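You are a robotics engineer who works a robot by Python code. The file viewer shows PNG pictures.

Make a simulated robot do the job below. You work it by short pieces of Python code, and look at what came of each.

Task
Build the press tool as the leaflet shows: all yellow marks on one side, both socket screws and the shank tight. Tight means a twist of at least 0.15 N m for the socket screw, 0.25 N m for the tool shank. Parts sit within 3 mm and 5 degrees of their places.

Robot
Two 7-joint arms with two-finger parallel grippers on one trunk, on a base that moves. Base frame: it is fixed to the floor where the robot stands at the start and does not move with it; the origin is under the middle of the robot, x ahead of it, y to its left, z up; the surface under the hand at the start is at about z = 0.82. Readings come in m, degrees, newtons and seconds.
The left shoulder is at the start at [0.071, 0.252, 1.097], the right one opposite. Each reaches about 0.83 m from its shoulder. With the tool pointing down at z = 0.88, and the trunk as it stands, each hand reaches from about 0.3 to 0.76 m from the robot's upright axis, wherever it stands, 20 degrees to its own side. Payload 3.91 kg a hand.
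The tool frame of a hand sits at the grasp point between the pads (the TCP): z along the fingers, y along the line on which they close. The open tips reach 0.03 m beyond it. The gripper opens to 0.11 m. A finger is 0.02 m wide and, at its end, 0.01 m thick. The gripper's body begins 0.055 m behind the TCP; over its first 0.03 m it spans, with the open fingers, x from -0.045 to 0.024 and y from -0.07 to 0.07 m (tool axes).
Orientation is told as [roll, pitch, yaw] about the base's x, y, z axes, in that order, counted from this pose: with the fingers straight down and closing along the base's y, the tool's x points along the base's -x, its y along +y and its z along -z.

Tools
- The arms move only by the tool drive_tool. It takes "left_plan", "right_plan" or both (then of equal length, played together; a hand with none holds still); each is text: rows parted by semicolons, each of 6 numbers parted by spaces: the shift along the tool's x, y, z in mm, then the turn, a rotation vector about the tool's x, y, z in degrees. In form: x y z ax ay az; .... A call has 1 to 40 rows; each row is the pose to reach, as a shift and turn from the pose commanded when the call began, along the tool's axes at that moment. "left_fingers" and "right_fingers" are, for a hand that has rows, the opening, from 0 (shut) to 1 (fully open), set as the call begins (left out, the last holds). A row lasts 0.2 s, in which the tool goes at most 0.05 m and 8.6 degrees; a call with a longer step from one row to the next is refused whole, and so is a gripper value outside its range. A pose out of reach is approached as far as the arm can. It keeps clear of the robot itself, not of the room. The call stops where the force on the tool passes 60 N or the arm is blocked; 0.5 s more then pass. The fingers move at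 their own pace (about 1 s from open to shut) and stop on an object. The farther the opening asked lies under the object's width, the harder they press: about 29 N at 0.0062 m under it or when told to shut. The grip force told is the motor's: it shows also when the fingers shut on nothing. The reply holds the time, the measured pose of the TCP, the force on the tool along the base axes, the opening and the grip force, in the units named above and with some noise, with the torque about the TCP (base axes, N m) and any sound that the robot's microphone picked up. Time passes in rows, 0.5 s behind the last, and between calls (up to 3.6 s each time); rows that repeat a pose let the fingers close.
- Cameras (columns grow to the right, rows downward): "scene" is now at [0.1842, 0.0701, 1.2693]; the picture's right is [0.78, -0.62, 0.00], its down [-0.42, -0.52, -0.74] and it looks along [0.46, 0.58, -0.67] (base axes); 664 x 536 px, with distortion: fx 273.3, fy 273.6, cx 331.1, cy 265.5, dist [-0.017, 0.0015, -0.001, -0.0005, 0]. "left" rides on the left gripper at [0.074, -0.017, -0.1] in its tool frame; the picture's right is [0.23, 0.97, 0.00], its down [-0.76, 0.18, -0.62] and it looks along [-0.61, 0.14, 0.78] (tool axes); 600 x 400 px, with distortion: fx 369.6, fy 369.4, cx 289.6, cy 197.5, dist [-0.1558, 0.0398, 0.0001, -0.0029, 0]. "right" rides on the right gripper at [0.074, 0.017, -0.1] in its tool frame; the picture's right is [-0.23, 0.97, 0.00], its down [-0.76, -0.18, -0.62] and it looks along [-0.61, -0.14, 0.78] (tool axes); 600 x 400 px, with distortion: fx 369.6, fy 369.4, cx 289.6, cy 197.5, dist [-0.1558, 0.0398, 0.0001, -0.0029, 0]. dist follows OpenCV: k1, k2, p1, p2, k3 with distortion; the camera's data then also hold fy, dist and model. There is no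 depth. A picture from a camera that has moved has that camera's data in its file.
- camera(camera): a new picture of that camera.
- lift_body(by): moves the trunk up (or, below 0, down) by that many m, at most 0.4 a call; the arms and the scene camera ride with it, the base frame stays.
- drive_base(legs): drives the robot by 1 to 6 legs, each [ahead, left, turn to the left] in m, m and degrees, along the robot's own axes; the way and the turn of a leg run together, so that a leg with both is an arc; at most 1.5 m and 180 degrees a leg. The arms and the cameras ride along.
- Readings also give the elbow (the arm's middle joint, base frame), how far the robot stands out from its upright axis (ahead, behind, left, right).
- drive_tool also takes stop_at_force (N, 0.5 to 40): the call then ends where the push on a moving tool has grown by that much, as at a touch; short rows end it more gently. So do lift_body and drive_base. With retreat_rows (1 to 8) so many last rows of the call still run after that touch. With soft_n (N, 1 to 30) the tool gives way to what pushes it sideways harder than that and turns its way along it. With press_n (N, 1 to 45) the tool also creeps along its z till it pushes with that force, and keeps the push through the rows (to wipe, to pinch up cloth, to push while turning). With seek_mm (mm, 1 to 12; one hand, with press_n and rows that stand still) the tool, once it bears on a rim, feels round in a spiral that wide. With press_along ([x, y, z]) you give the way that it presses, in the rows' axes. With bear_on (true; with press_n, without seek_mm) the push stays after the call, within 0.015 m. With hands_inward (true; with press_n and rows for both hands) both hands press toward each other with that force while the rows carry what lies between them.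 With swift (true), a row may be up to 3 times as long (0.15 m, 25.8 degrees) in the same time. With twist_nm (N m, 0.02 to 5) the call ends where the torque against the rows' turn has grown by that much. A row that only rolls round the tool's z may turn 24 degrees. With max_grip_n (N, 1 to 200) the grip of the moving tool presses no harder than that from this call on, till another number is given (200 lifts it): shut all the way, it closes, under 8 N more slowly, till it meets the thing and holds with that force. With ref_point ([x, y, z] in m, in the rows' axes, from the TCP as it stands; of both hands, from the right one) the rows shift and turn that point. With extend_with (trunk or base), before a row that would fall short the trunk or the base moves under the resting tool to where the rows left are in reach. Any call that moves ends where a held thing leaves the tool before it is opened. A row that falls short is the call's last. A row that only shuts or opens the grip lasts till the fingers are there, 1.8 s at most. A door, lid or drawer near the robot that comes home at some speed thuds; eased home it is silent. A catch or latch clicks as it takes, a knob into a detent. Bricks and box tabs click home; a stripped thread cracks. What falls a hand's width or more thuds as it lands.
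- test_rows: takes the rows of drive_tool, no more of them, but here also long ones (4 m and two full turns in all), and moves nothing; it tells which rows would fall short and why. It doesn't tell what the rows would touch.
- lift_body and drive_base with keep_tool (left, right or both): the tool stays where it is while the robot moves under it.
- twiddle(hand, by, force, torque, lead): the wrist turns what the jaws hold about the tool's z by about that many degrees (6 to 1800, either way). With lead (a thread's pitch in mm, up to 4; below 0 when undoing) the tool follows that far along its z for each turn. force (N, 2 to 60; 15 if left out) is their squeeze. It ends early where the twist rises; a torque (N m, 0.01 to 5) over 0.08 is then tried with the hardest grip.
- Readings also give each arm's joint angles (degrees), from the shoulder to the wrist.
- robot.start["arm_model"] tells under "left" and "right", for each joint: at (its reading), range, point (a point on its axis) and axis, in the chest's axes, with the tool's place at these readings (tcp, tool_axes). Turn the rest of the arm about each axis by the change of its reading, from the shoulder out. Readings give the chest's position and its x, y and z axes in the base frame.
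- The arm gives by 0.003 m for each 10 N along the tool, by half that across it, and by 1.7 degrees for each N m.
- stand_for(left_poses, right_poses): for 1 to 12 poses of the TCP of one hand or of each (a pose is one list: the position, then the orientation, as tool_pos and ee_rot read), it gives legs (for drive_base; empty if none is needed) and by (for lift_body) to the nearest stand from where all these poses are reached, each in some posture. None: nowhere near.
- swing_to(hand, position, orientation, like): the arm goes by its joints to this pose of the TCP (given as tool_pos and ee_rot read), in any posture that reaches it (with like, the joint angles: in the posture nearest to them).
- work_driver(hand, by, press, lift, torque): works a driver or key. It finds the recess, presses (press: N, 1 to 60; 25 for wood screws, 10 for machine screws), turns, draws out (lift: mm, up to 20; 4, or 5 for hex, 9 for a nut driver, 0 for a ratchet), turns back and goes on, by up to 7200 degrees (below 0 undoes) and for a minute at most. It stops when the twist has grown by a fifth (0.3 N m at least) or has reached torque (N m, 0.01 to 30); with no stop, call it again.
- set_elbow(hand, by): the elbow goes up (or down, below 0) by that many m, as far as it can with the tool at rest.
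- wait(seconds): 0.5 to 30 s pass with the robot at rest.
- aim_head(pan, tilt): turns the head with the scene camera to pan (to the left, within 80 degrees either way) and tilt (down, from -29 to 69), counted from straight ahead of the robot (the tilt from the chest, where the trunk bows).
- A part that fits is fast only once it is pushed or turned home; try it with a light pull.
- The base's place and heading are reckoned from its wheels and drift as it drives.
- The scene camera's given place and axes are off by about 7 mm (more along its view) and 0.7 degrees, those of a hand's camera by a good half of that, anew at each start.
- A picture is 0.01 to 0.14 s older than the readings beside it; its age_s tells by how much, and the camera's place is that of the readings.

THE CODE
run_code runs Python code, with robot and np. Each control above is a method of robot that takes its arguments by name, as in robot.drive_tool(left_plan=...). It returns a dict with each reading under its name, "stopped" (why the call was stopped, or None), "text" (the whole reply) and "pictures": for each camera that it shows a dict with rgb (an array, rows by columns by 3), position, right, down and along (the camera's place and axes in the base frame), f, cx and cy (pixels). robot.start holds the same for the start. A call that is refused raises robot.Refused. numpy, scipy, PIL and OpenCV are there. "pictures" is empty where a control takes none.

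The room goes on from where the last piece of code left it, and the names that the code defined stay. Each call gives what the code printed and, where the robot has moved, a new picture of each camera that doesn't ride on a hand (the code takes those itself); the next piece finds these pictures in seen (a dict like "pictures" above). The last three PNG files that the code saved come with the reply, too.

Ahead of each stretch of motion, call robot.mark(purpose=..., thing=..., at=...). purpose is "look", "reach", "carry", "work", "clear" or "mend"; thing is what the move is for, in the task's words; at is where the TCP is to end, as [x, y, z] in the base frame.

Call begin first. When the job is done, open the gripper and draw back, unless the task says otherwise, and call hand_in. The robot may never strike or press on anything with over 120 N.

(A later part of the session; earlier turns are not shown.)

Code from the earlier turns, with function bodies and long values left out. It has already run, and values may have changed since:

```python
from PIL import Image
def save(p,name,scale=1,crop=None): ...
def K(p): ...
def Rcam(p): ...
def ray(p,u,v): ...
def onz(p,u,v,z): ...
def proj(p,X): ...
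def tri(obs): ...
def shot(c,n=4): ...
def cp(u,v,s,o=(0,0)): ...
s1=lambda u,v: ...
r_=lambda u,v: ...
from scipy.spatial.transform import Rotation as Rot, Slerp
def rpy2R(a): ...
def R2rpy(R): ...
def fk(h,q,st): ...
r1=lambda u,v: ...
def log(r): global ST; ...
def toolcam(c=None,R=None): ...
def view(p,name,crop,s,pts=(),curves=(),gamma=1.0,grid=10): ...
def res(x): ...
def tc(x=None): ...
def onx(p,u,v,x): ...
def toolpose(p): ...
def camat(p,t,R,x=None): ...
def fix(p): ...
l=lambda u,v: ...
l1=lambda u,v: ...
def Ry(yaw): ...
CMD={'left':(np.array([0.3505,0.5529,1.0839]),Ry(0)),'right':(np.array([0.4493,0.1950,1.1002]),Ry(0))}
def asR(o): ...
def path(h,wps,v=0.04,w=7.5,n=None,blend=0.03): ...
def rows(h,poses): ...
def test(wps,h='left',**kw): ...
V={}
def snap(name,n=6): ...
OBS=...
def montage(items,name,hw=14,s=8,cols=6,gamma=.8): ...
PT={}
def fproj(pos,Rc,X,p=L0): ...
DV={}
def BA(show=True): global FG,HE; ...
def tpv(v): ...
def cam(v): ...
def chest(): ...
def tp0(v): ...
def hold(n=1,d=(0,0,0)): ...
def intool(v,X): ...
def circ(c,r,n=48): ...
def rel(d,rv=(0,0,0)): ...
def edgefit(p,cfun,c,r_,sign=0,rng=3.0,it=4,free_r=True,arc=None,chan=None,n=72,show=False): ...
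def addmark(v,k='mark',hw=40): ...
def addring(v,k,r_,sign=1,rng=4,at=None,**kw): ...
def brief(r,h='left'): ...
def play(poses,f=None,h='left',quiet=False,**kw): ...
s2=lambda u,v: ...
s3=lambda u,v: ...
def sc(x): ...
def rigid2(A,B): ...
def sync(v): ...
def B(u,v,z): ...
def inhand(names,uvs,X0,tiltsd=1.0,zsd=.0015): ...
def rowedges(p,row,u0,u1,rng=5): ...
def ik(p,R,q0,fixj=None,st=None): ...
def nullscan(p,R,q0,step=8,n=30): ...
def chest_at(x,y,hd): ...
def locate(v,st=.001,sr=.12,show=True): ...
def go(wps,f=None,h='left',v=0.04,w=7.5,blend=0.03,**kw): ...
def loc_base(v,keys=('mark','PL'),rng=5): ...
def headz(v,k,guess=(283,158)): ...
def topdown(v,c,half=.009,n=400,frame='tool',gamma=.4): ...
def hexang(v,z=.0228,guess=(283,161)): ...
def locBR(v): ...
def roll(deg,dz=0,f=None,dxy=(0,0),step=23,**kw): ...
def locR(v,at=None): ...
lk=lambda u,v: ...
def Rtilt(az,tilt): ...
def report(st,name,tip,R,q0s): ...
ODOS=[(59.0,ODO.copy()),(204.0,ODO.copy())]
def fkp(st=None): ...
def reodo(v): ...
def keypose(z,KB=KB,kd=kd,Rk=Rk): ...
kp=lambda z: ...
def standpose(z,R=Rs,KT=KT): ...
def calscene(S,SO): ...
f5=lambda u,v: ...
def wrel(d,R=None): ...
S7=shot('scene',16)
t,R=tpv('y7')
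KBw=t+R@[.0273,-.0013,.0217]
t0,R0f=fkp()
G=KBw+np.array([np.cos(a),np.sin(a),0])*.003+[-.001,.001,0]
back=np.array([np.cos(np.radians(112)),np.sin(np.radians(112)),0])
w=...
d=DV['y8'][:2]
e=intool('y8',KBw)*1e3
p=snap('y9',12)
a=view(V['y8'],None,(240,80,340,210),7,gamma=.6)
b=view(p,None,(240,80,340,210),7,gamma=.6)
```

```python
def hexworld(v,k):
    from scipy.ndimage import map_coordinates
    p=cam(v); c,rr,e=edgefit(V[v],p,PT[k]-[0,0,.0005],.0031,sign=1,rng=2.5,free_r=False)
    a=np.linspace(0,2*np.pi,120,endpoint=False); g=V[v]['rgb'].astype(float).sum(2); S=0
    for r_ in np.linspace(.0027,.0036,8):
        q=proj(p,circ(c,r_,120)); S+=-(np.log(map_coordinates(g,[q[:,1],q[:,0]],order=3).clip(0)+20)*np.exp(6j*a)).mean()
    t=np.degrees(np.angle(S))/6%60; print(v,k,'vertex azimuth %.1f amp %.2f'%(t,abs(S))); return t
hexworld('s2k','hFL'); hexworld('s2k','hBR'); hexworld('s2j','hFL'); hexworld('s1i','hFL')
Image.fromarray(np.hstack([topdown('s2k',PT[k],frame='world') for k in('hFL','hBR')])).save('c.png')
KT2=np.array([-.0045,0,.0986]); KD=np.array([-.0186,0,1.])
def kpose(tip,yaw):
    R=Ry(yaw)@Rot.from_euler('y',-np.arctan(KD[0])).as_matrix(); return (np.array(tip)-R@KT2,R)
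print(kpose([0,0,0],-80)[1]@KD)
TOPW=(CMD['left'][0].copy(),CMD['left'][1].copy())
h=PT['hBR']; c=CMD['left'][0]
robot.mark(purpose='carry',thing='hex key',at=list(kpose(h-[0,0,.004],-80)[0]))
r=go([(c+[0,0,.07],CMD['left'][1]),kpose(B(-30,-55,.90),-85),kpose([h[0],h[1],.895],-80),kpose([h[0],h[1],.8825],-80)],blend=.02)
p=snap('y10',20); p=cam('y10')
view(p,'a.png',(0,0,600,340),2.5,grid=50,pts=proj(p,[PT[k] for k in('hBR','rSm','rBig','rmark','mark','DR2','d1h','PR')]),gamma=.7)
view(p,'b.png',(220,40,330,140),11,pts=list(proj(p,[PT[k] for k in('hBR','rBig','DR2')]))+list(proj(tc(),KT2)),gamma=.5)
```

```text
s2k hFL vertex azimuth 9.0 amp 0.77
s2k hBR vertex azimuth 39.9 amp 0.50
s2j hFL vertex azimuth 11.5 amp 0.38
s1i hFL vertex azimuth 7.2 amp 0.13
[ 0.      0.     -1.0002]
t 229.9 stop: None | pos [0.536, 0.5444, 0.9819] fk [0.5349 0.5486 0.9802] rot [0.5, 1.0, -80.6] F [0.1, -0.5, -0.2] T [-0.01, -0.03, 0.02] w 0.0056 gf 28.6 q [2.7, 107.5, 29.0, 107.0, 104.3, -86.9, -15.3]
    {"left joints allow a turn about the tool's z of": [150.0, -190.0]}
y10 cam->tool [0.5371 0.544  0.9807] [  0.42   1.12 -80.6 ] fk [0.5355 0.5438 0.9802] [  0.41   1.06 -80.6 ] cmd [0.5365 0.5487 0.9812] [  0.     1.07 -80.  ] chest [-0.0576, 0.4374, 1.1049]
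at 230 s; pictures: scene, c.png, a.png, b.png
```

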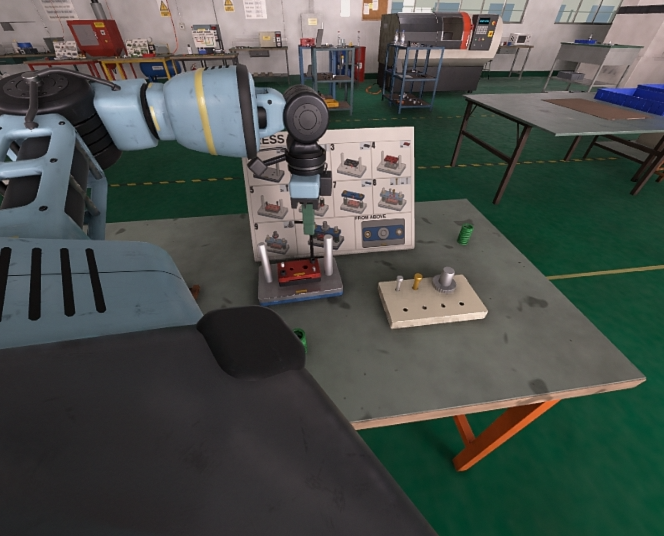

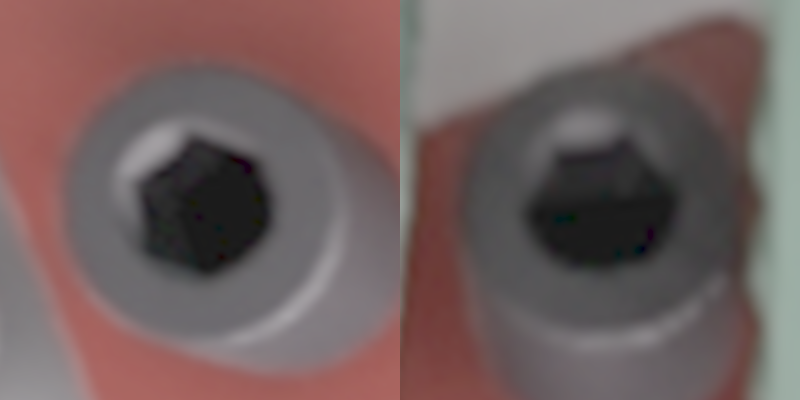

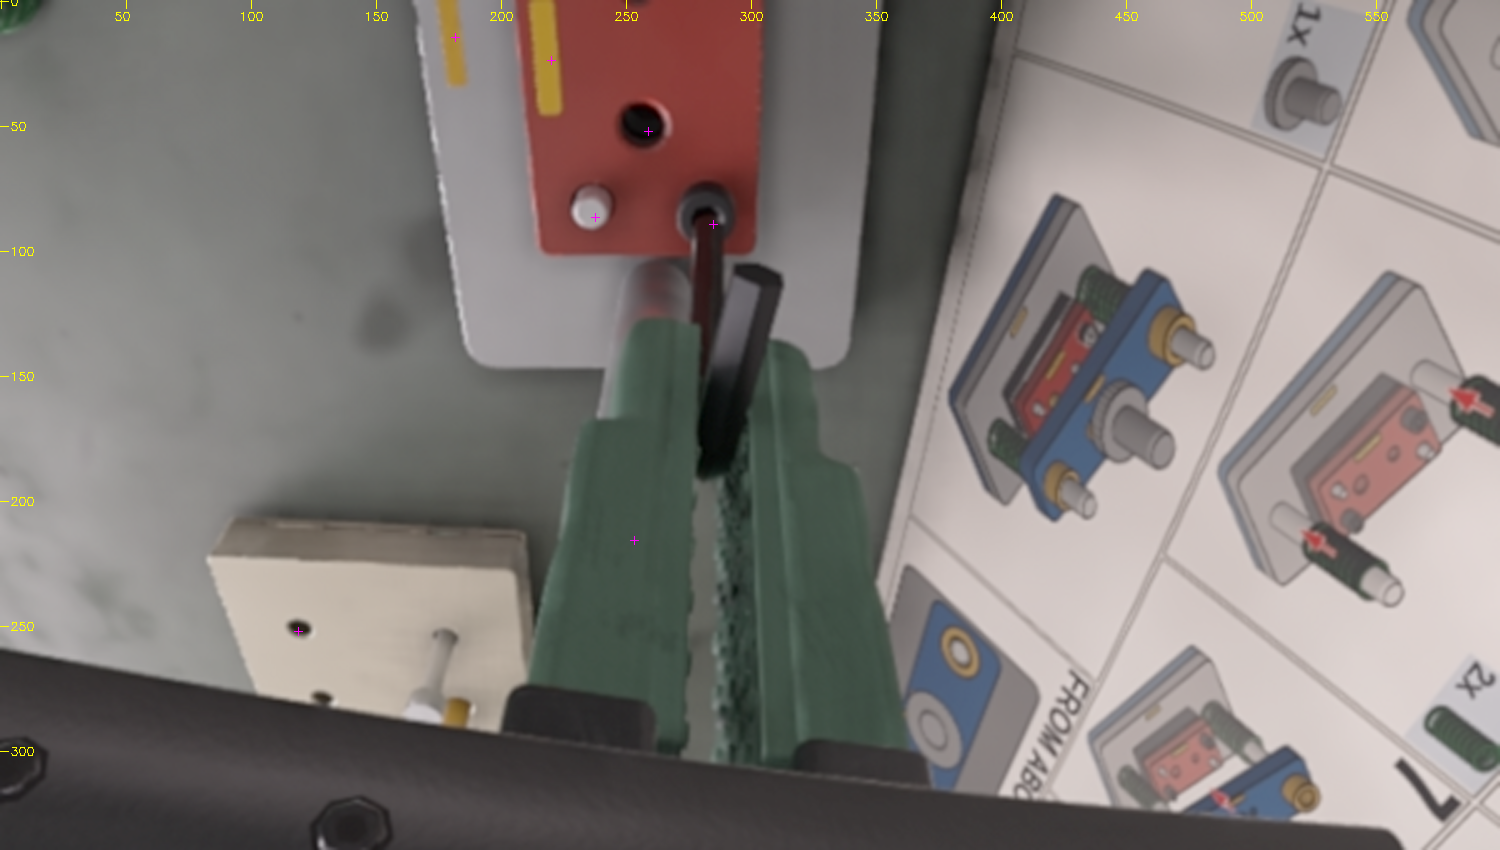

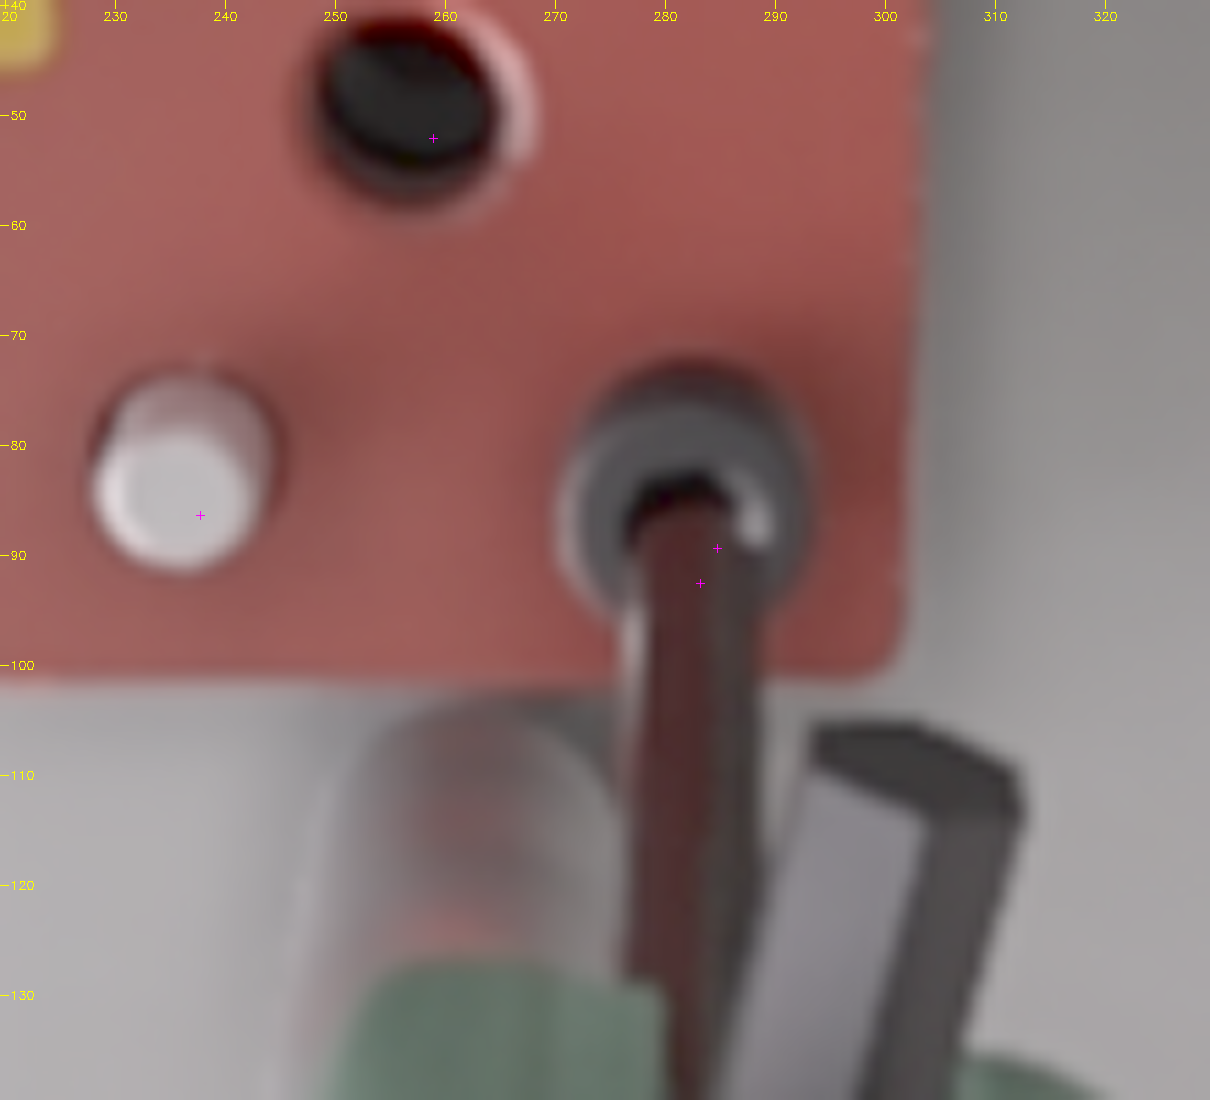

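```python
OBS['y10']={'rBig':(257.4,49.6),'DR2':(235.7,85.2),'hBR':(282,86.8),'d1h':cp(300,628,2.5)}; locate('y10')
ed=rowedges(V['y10'],98,276,289,2); print(ed)
tip=onz(tc(),282.4,90.4,.0986); hl=intool('y10',PT['hBR']); print('tip',tip*1e3,'socket',hl*1e3)
KT2=tip; KD=np.array([-.008,0,1.]); CMD['left']=tpv('y10'); print(R2rpy(CMD['left'][1]))
h=PT['hBR']
r=play([kpose([h[0],h[1],z],-80.5) for z in(.880,.878,.8765,.875,.8735,.872,.870,.868)],stop_at_force=4)
p=snap('y11',20); p=cam('y11'); t,R=tpv('y11'); print('tip',t+R@KT2)
view(p,'b.png',(220,40,330,140),11,pts=list(proj(p,[PT[k] for k in('hBR','rBig','DR2')])),gamma=.5)
```

```text
locate y10 [ 1.39 -0.23  0.99] [-0.1   0.03 -0.26] {'rBig': [-0.5, 0.5], 'DR2': [0.2, -0.8], 'hBR': [0.8, 0.5], 'd1h': [-0.7, 0.0]}
[np.float64(276.00000000000045), np.float64(289.00000000000045)]
tip [-3.3841 -0.6858 98.6   ] socket [ -4.1092  -0.3853 105.0753]
[  0.3622   0.9698 -80.1823]
t 232.1 stop: stopped in row 8 (left hand): the force on the tool changed by as much as was asked; the commanded pose now lies on the row's line, as far along as the tool got | pos [0.5366, 0.5447, 0.9706] fk [0.5356 0.5488 0.9695] rot [0.0, 0.7, -80.6] F [1.0, 0.4, 1.1] T [0.06, -0.02, -0.03] w 0.0056 gf 29.4 q [1.8, 106.9, 28.5, 107.1, 103.8, -85.4, -15.6]
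    {"left joints allow a turn about the tool's z of": [150.0, -210.0]}
y11 cam->tool [0.5378 0.5441 0.9704] [  0.04   0.55 -80.6 ] fk [0.5362 0.544  0.9695] [  0.04   0.52 -80.64] cmd [0.5356 0.5488 0.9695] [  0.     0.46 -79.96] chest [-0.0577, 0.4375, 1.1048]
tip [0.5354 0.5463 0.8708]
at 232 s; pictures: scene, b.png
```

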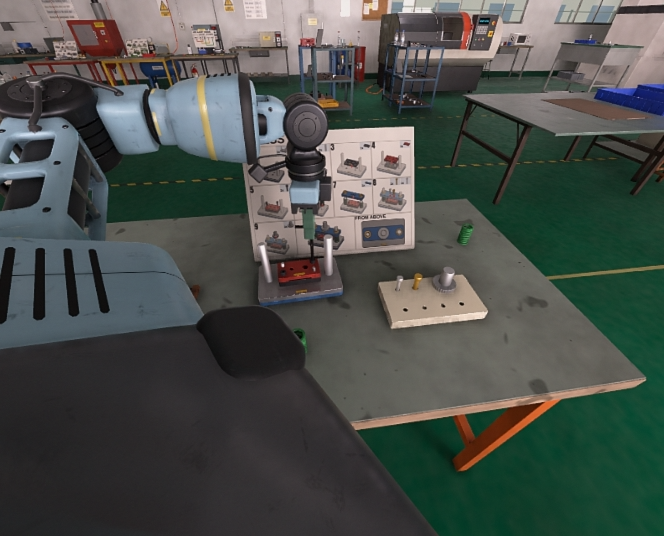

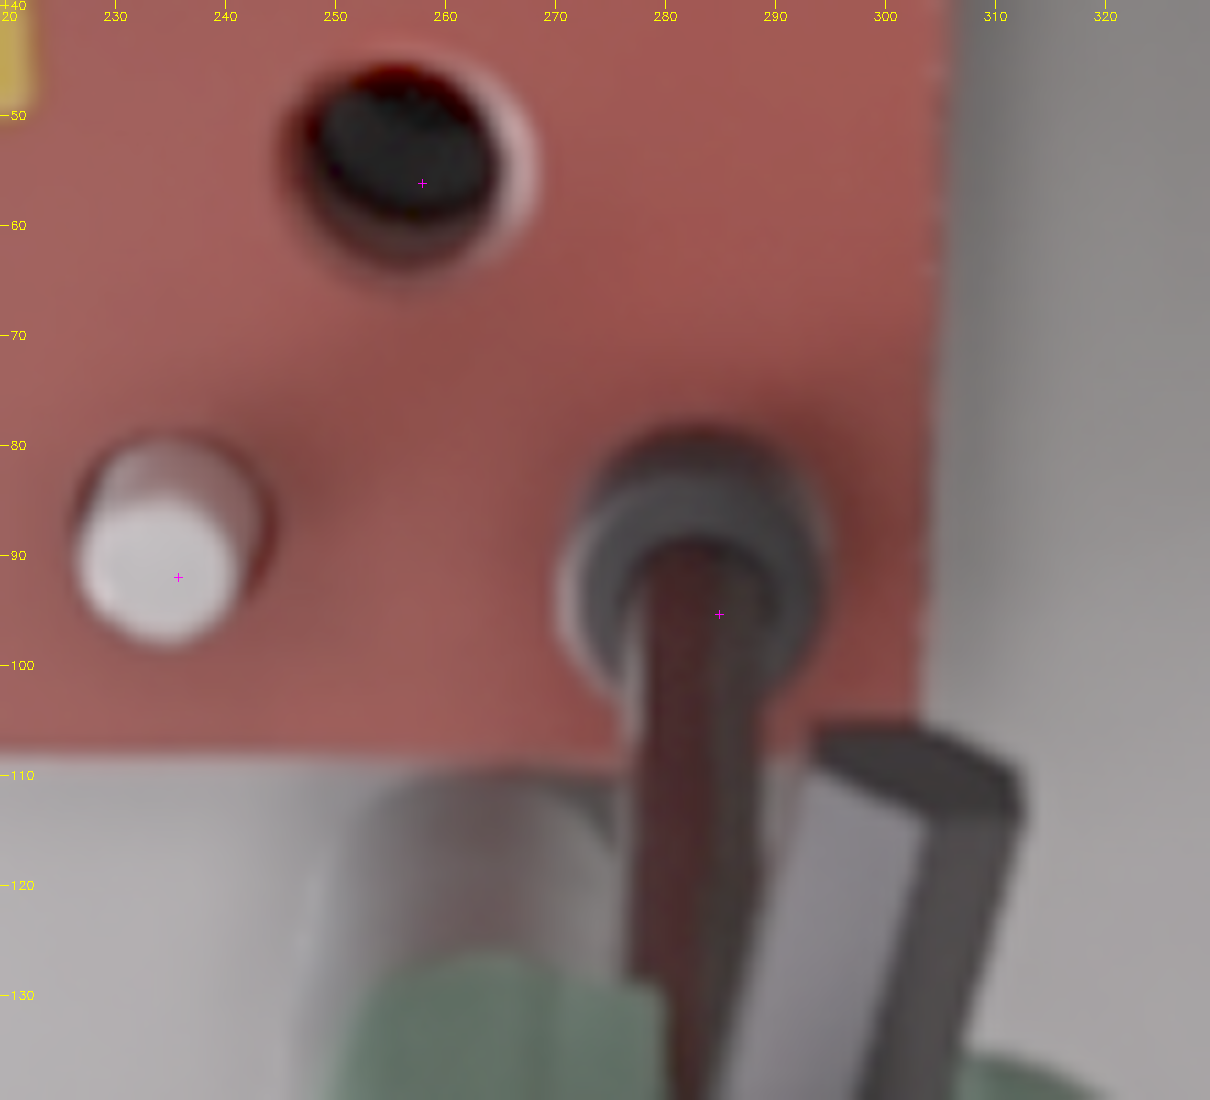

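```python
def kturn(angles,**kw):
    p,R=CMD['left']; tip=p+R@KT2; ps=[]
    for a in angles:
        Rn=Rot.from_euler('z',-a,degrees=True).as_matrix()@R; ps.append((tip-[0,0,a/360*.00125]-Rn@KT2,Rn))
    return play(ps,**kw)
robot.mark(purpose='work',thing='second socket screw',at=list(CMD['left'][0]))
r=kturn(np.arange(2,62,2.),twist_nm=0.25); print(r['text'][r['text'].find('head pan'):])
p=snap('y12',12); p=cam('y12')
view(p,'a.png',(0,0,600,340),2.5,grid=50,pts=proj(p,[PT[k] for k in('hBR','rSm','rBig','rmark','mark','DR2','d1h','PR')]),gamma=.7)
```

```text
t 233.8 stop: stopped in row 7 (left hand): the torque grew by the amount asked; the commanded pose is now the measured one | pos [0.5387, 0.544, 0.9714] fk [0.5367 0.5487 0.9699] rot [-0.1, 0.7, -90.3] F [-0.4, 0.7, 0.6] T [0.0, -0.02, 0.15] w 0.0057 gf 29.1 q [1.5, 107.0, 28.8, 106.9, 103.7, -85.5, -25.3]
    {"left joints allow a turn about the tool's z of": [140.0, -220.0]}
head pan, tilt: [51.4, 42.1]
stopped in row 7 (left hand): the torque grew by the amount asked; the commanded pose is now the measured one
y12 cam->tool [0.5366 0.5427 0.971 ] [ -0.03   0.67 -90.35] fk [0.5373 0.5439 0.9699] [  0.05   0.66 -90.28] cmd [0.5367 0.5487 0.9699] [  0.     0.46 -89.6 ] chest [-0.0577, 0.4374, 1.1049]
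at 234 s; pictures: scene, a.png
```

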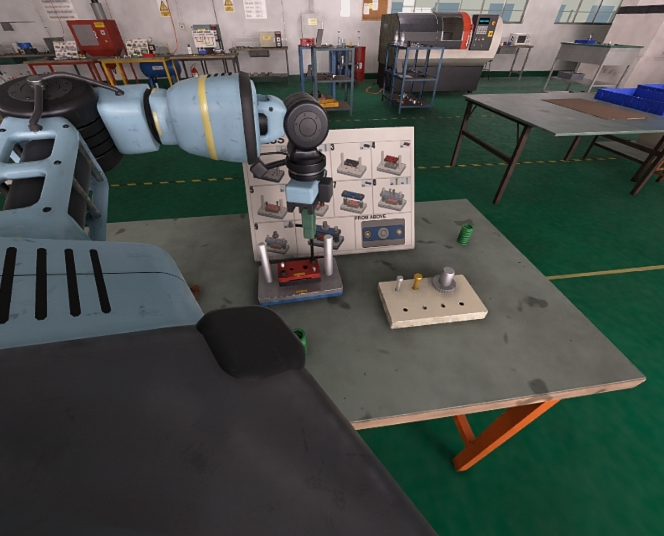

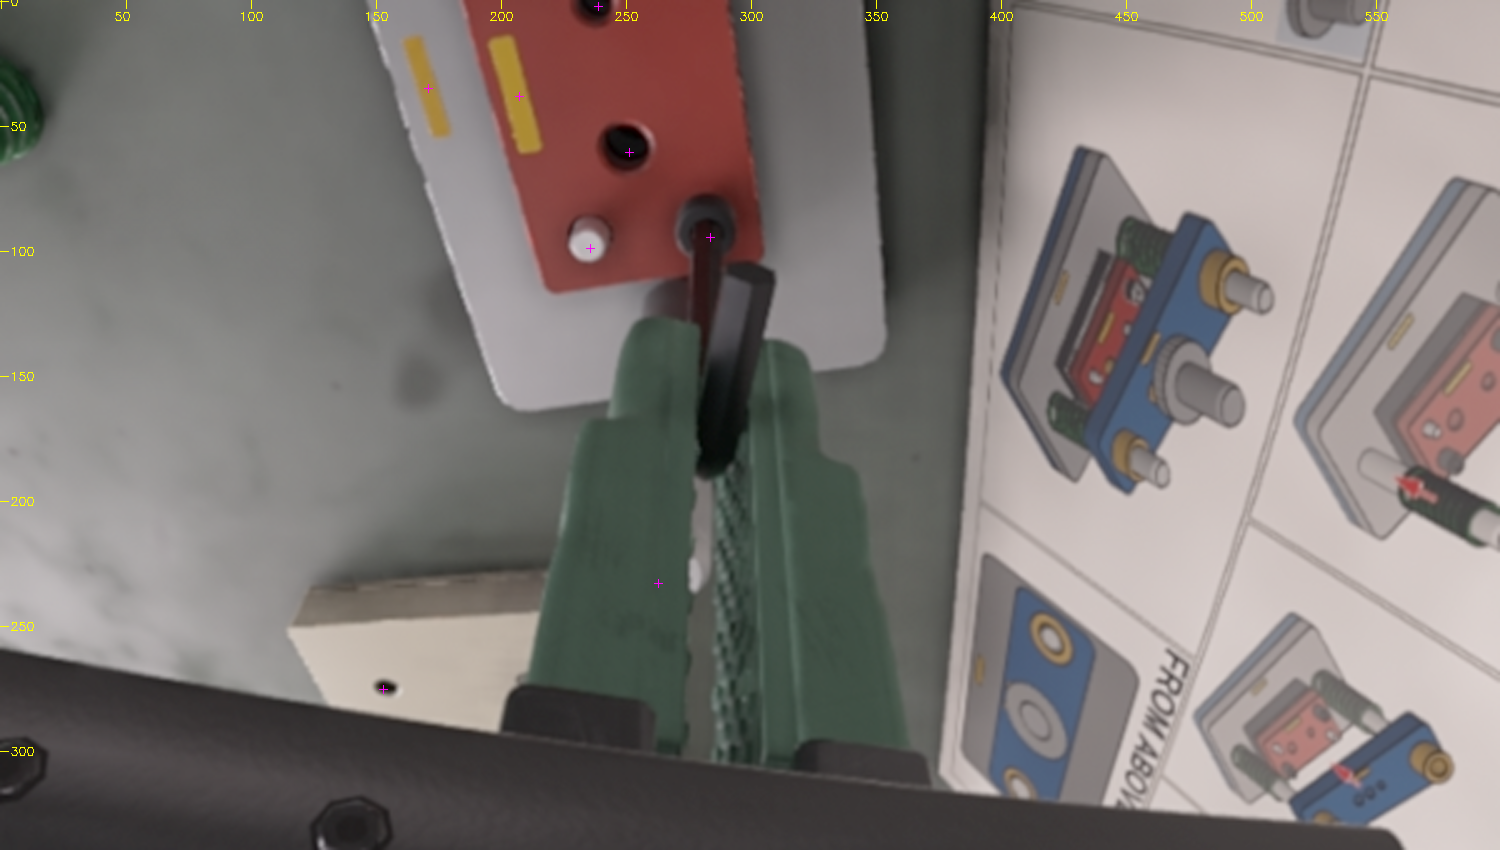

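```python
r=kturn([1,2,3])
p=snap('y13',8); a=view(V['y11'],None,(240,70,340,200),7,gamma=.6); b=view(p,None,(240,70,340,200),7,gamma=.6); Image.fromarray(np.hstack([a,b])).save('a.png')
```

```text
t 234.7 stop: None | pos [0.5387, 0.5442, 0.9714] fk [0.5363 0.5488 0.9701] rot [0.0, 0.6, -93.4] F [-0.3, 0.0, 0.1] T [0.02, -0.19, 0.34] w 0.0053 gf 29.4 q [1.5, 106.9, 28.9, 107.0, 103.6, -85.6, -28.4]
    {"left joints allow a turn about the tool's z of": [140.0, -220.0]}
y13 cam->tool [0.538  0.5433 0.9717] [  0.05   0.62 -93.38] fk [0.5369 0.5441 0.9701] [  0.05   0.68 -93.46] cmd [0.5368 0.5487 0.9699] [  0.     0.46 -92.6 ] chest [-0.0578, 0.4374, 1.1049]
at 235 s; pictures: scene, a.png
```

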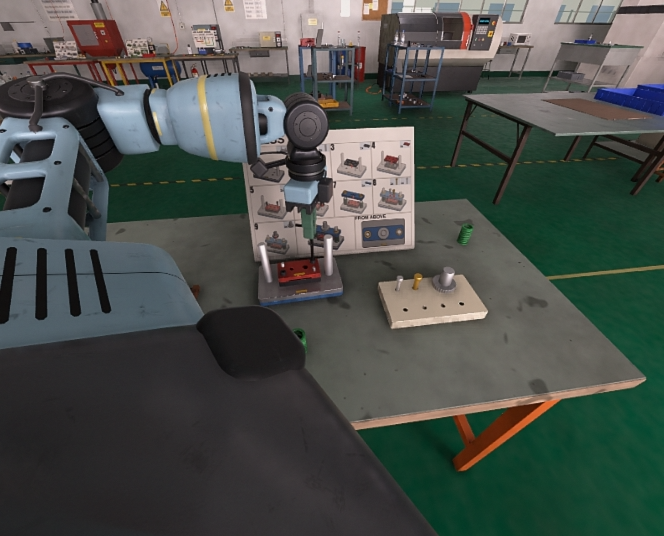

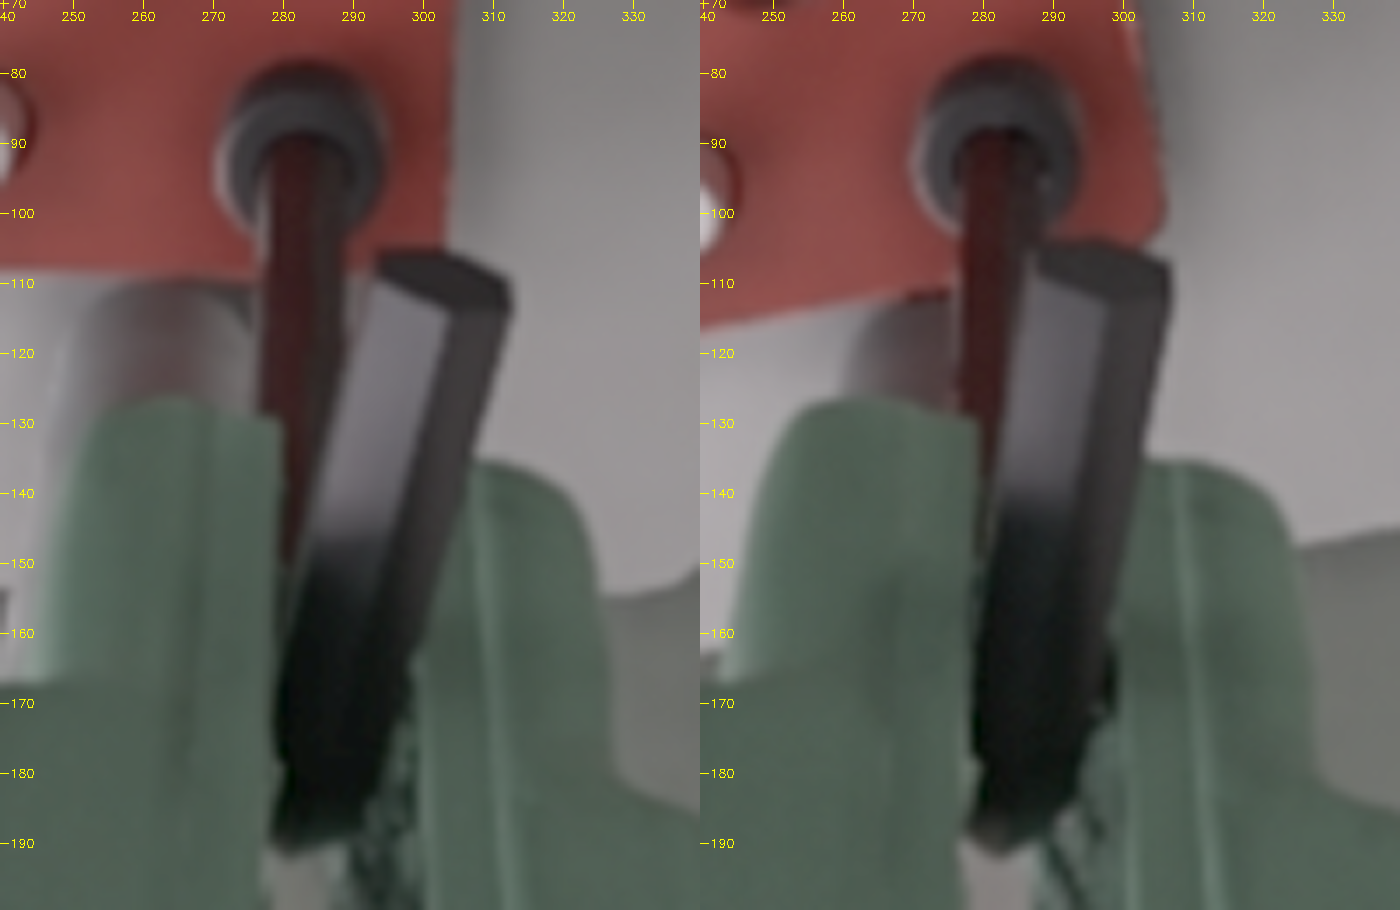

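```python
p_,R=CMD['left']; tip=p_+R@KT2; yw=R2rpy(R)[2]; h=PT['hFL']
robot.mark(purpose='carry',thing='hex key',at=list(kpose(h-[0,0,.004],-51)[0]))
r=play([kpose(tip,yw+3),kpose(tip,yw+6.5),kpose(tip+[0,0,.003],yw+6.5),kpose(tip+[0,0,.008],yw+6.5)])
off=np.array([-.0008,.0003,-.0008])
r=go([kpose(tip+[0,0,.02],yw+8),kpose(np.array([h[0],h[1],.891])+off,-51),kpose(np.array([h[0],h[1],.8825])+off,-51)],blend=.008,v=.025)
p=snap('y14',20); p=cam('y14')
view(p,'a.png',(0,0,600,340),2.5,grid=50,pts=proj(p,[PT[k] for k in('hFL','rSm','rBig','rmark','mark','DL2','DR2','d1h','PL')]),gamma=.7)
view(p,'b.png',(230,50,340,150),11,pts=list(proj(p,[PT[k] for k in('hFL','DL2')]))+list(proj(tc(),KT2)),gamma=.5)
```

```text
t 235.8 stop: None | pos [0.538, 0.5432, 0.9788] fk [0.5368 0.5488 0.9783] rot [-0.1, 0.5, -87.2] F [0.3, 0.3, -0.6] T [0.05, -0.01, 0.02] w 0.0055 gf 29.5 q [2.5, 107.4, 28.8, 106.4, 104.7, -86.4, -22.5]
    {"left joints allow a turn about the tool's z of": [150.0, -220.0]}
t 237.8 stop: None | pos [0.4855, 0.5985, 0.9813] fk [0.484  0.6013 0.9813] rot [-0.1, 0.8, -52.2] F [-0.3, 0.2, -0.3] T [0.03, 0.03, 0.0] w 0.0055 gf 29.1 q [19.8, 84.8, 28.1, 119.3, 94.4, -108.7, 16.6]
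    {"left joints allow a turn about the tool's z of": [190.0, -150.0]}
y14 cam->tool [0.4869 0.598  0.9819] [ -0.03   0.88 -52.18] fk [0.4852 0.5971 0.9813] [  0.1    0.71 -52.16] cmd [0.4837 0.6018 0.9803] [  0.     0.46 -51.  ] chest [-0.0576, 0.4373, 1.1049]
at 238 s; pictures: scene, a.png, b.png
```

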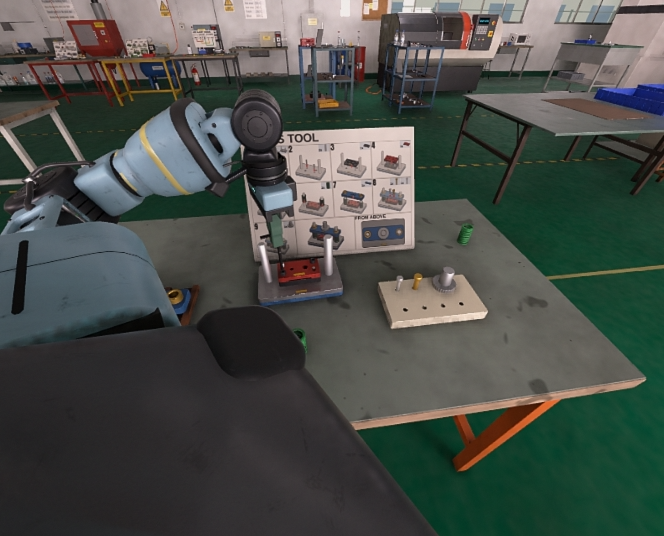

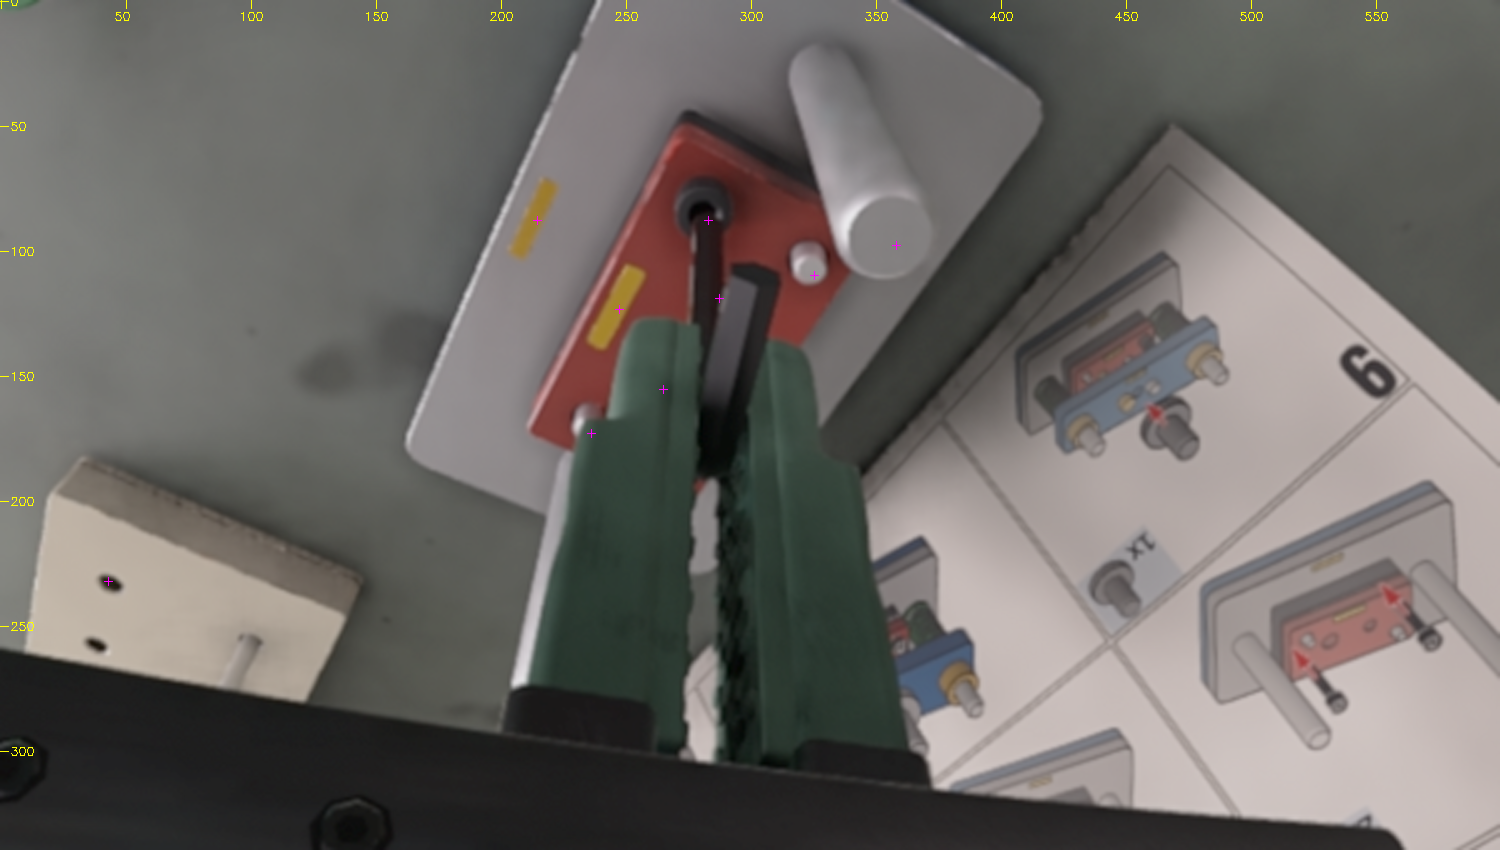

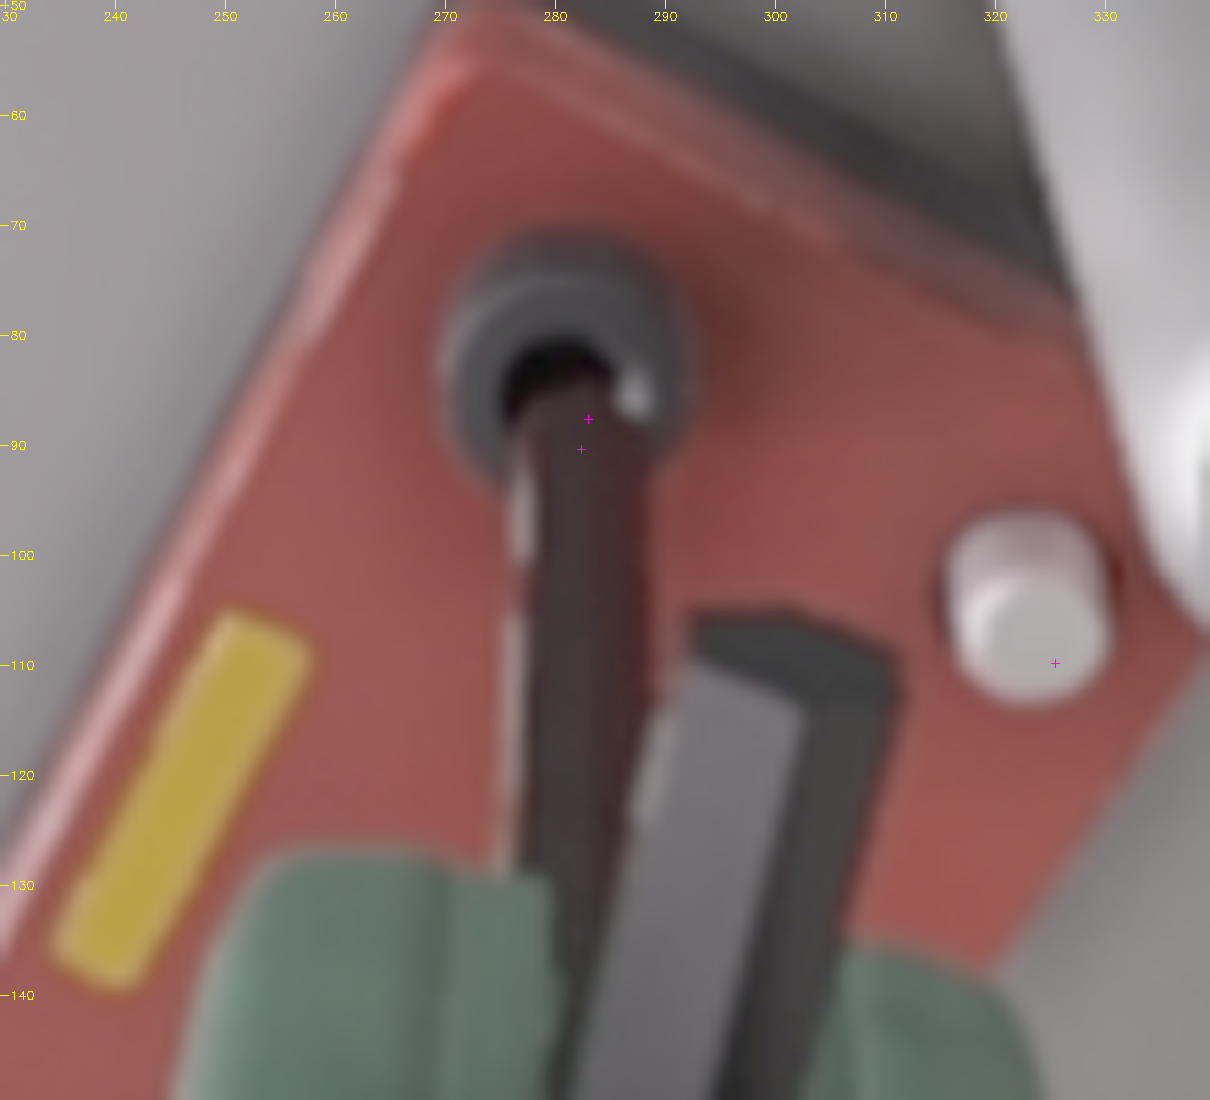

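```python
v='y14'
print([k for k in OBS if k.startswith('y')], {k:list(OBS[k]) for k in OBS if k.startswith('y')})
p=cam(v)
ks=['hFL','DL2','d1h','PL','rmark','mark','hBR','DR2','PR','rSm','rBig']
print({k:proj(p,PT[k])[0].round(1) for k in ks})
view(p,'a.png',(0,0,600,400),2.5,pts=[proj(p,PT[k])[0] for k in ks],grid=20)
view(p,'b.png',(230,40,350,140),9,pts=[proj(p,PT[k])[0] for k in ks],grid=10)
```

```text
['y0', 'y5', 'y7', 'y8', 'y10'] {'y0': ['PL', 'rSm', 'rBig', 'bMid', 'bmark', 'bushR', 'hBR', 'd1h'], 'y5': ['gold', 'silver'], 'y7': ['d1h', 'gold', 'silver'], 'y8': ['d2h', 'gold', 'silver'], 'y10': ['rBig', 'DR2', 'hBR', 'd1h']}
{'hFL': array([283. ,  87.6]), 'DL2': array([325.4, 109.8]), 'd1h': array([ 42.9, 232.2]), 'PL': array([358.2,  97.6]), 'rmark': array([247.3, 123.3]), 'mark': array([214.5,  87.8]), 'hBR': array([270.6, 190.8]), 'DR2': array([235.9, 172.9]), 'PR': array([217. , 294.7]), 'rSm': array([287.4, 119. ]), 'rBig': array([265. , 155.5])}
at 238 s; pictures: a.png, b.png
```

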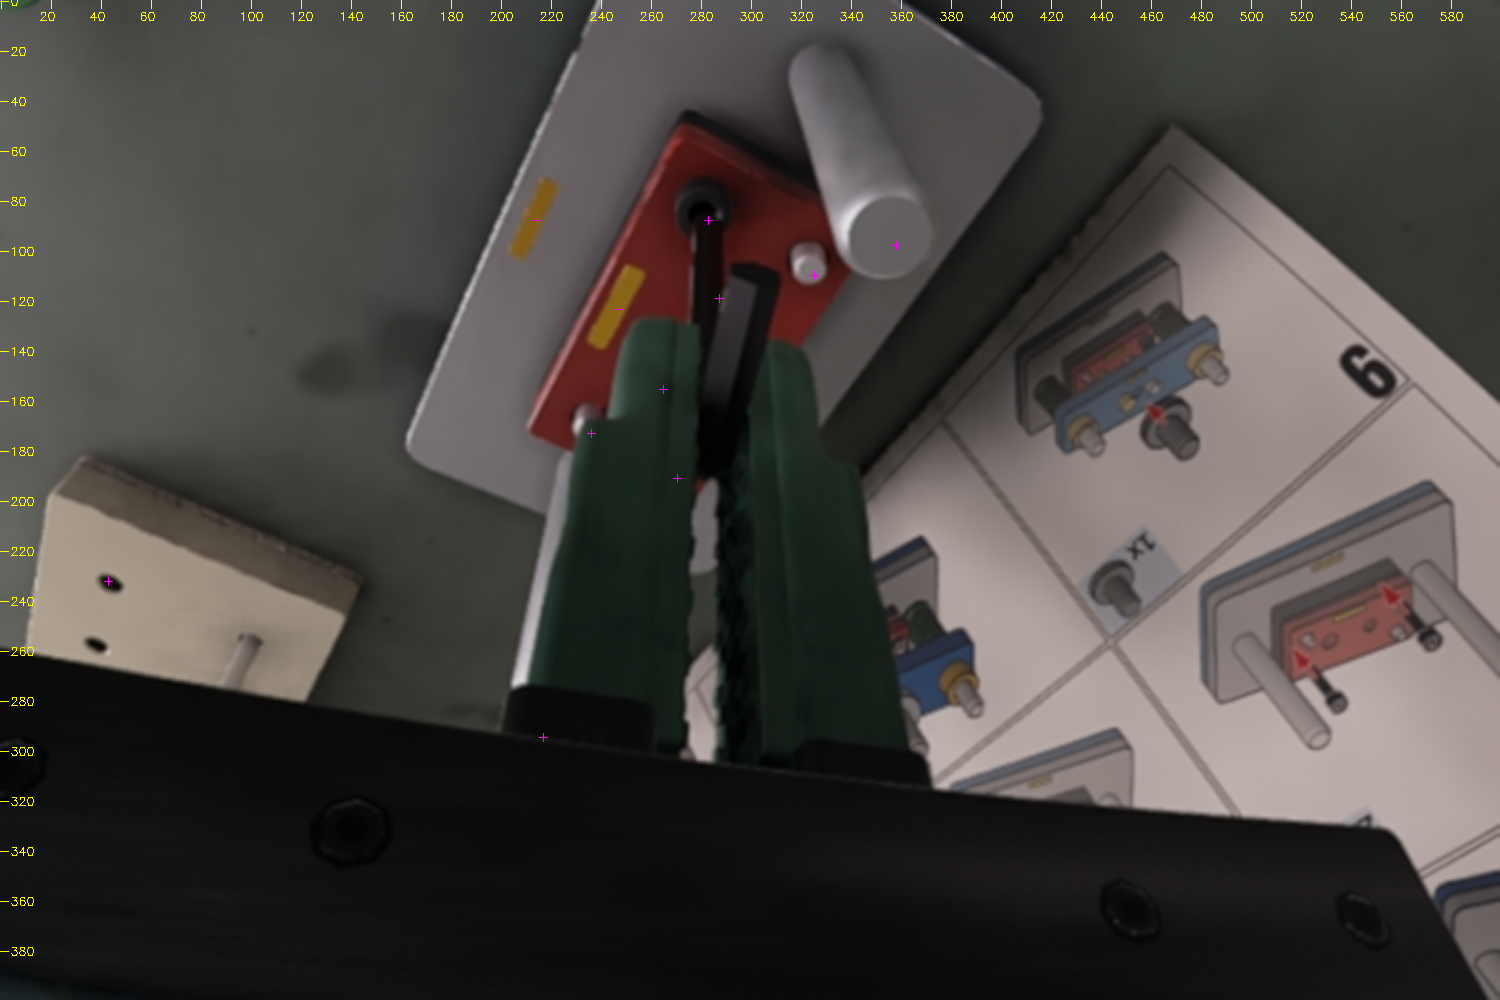

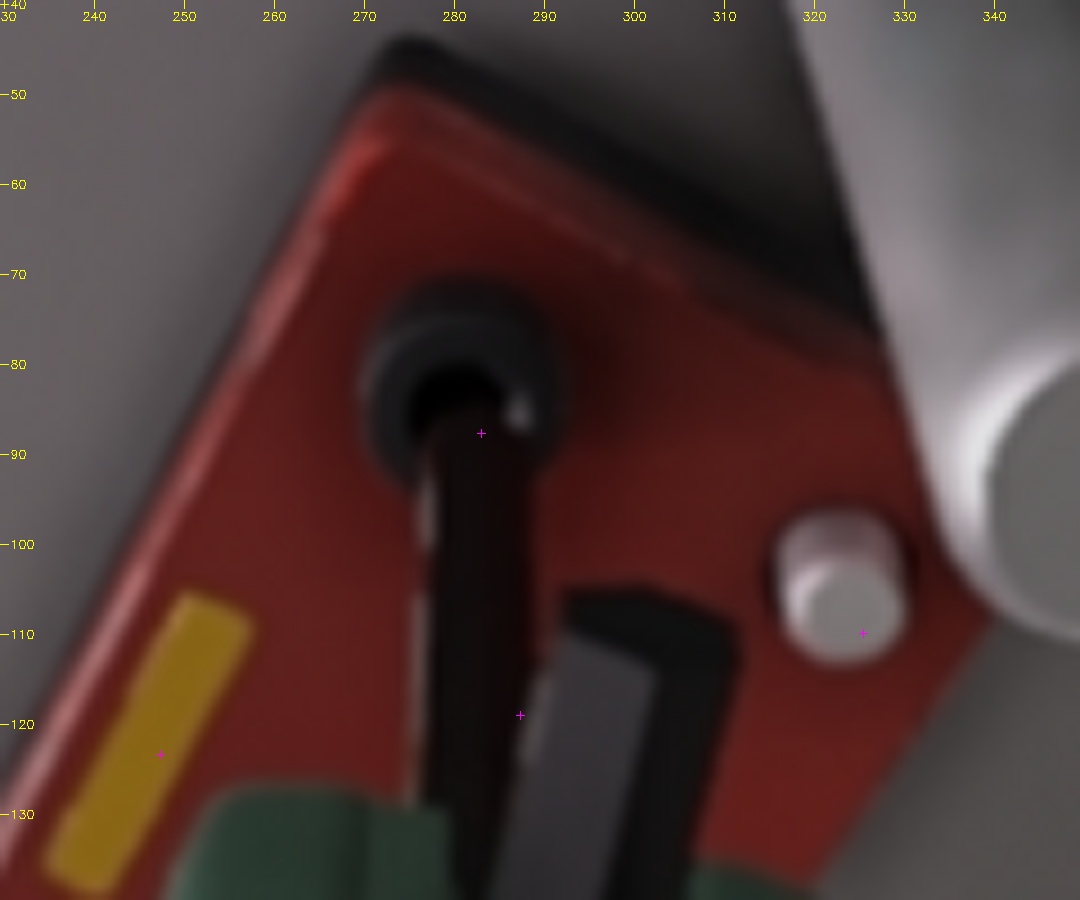

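```python
v='y14'
OBS[v]={'hFL':(281,84.8),'DL2':(323.7,107.5),'d1h':cp(110,582,2.5)}
addring(v,'PL',.0065,sign=0,at=cp(888,237,2.5),rng=2)
addmark(v,'rmark',22); addmark(v,'mark',22)
locate(v)
t,R=tpv(v); print(t,R2rpy(R),'tip',t+R@KT2,'cmd tip',CMD['left'][0]+CMD['left'][1]@KT2, PT['hFL'])
p=cam(v)
print(onz(p,281,84.8,.877), proj(p,t+R@KT2))
view(p,'b.png',(230,40,390,140),7,pts=[proj(p,PT[k])[0] for k in ks]+[proj(p,t+R@KT2)[0]],grid=10,gamma=.6)
```

```text
y14 PL [355.66  94.61] r 6.39 e 0.19
y14 rmark [245.89 122.41]
y14 mark [212.99  87.03]
locate y14 [1.23 0.17 0.55] [ 0.03 -0.04 -0.33] {'hFL': [0.3, 1.0], 'DL2': [0.2, 0.3], 'd1h': [-0.6, -0.3], 'PL': [-0.2, -0.1], 'rmark': [0.1, -0.6], 'mark': [0.1, -0.4]}
[0.4853 0.6014 0.9819] [  0.1431   0.7031 -51.8035] tip [0.4863 0.5994 0.8832] cmd tip [0.4848 0.5994 0.8817] [0.4856 0.5991 0.8769]
[0.4851 0.5993 0.877 ] [[282.391   90.4124]]
at 238 s; pictures: b.png
```

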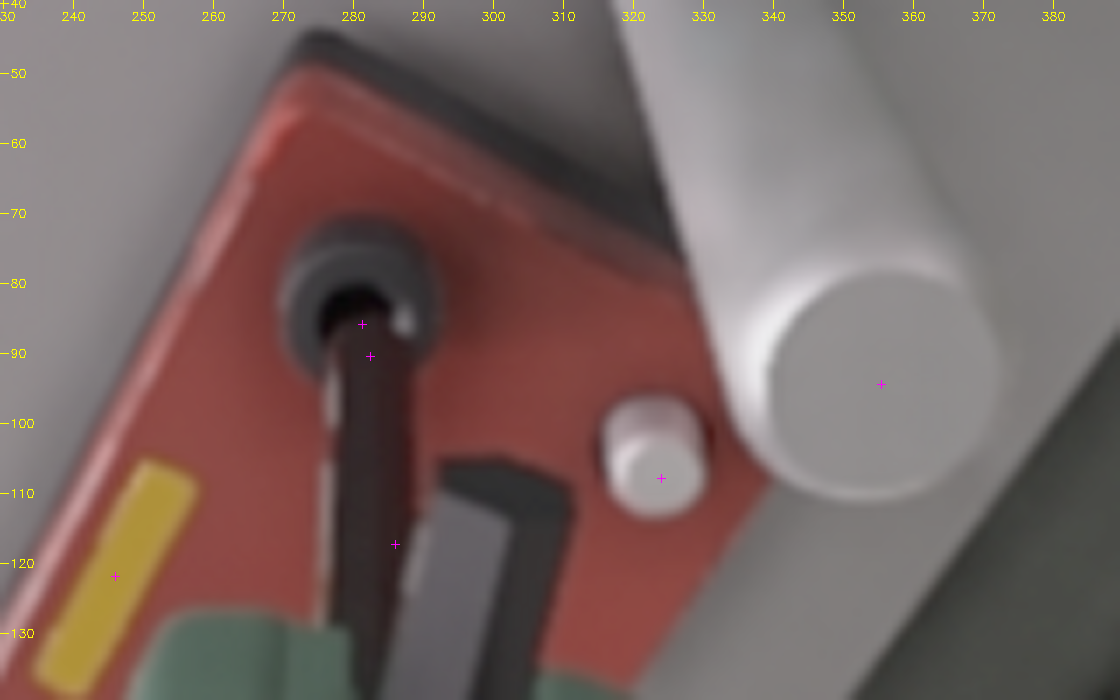

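```python
CMD['left']=tpv('y14')
h=(0.4853,0.5992)
robot.mark(purpose='reach',thing='front left socket screw',at=[0.4843,0.6012,0.970])
r=play([kpose([h[0],h[1],z],-51.3) for z in(.880,.878,.8765,.875,.8735,.872,.870,.868)],stop_at_force=4)
t,R=fkp(); print(t,t+R@KT2)
p=snap('y15',3); view(p,'b.png',(230,40,390,140),7,gamma=.6)
```

```text
t 239.4 stop: stopped in row 5 (left hand): the force on the tool changed by as much as was asked; the commanded pose now lies on the row's line, as far along as the tool got | pos [0.4831, 0.5964, 0.9757] fk [0.4821 0.6014 0.9739] rot [0.3, 0.6, -51.7] F [0.9, -0.3, 1.2] T [-0.01, 0.0, 0.04] w 0.0055 gf 29.2 q [19.4, 83.7, 27.9, 120.1, 93.2, -108.7, 17.3]
    {"left joints allow a turn about the tool's z of": [190.0, -150.0]}
[0.4821 0.6014 0.9739] [0.4832 0.5996 0.8752]
y15 cam->tool [0.484  0.5973 0.9754] [  0.32   0.58 -51.68] fk [0.4833 0.5973 0.9739] [  0.27   0.72 -51.67] cmd [0.4821 0.6014 0.9739] [  0.     0.46 -50.98] chest [-0.0577, 0.4374, 1.1048]
at 239 s; pictures: scene, b.png
```

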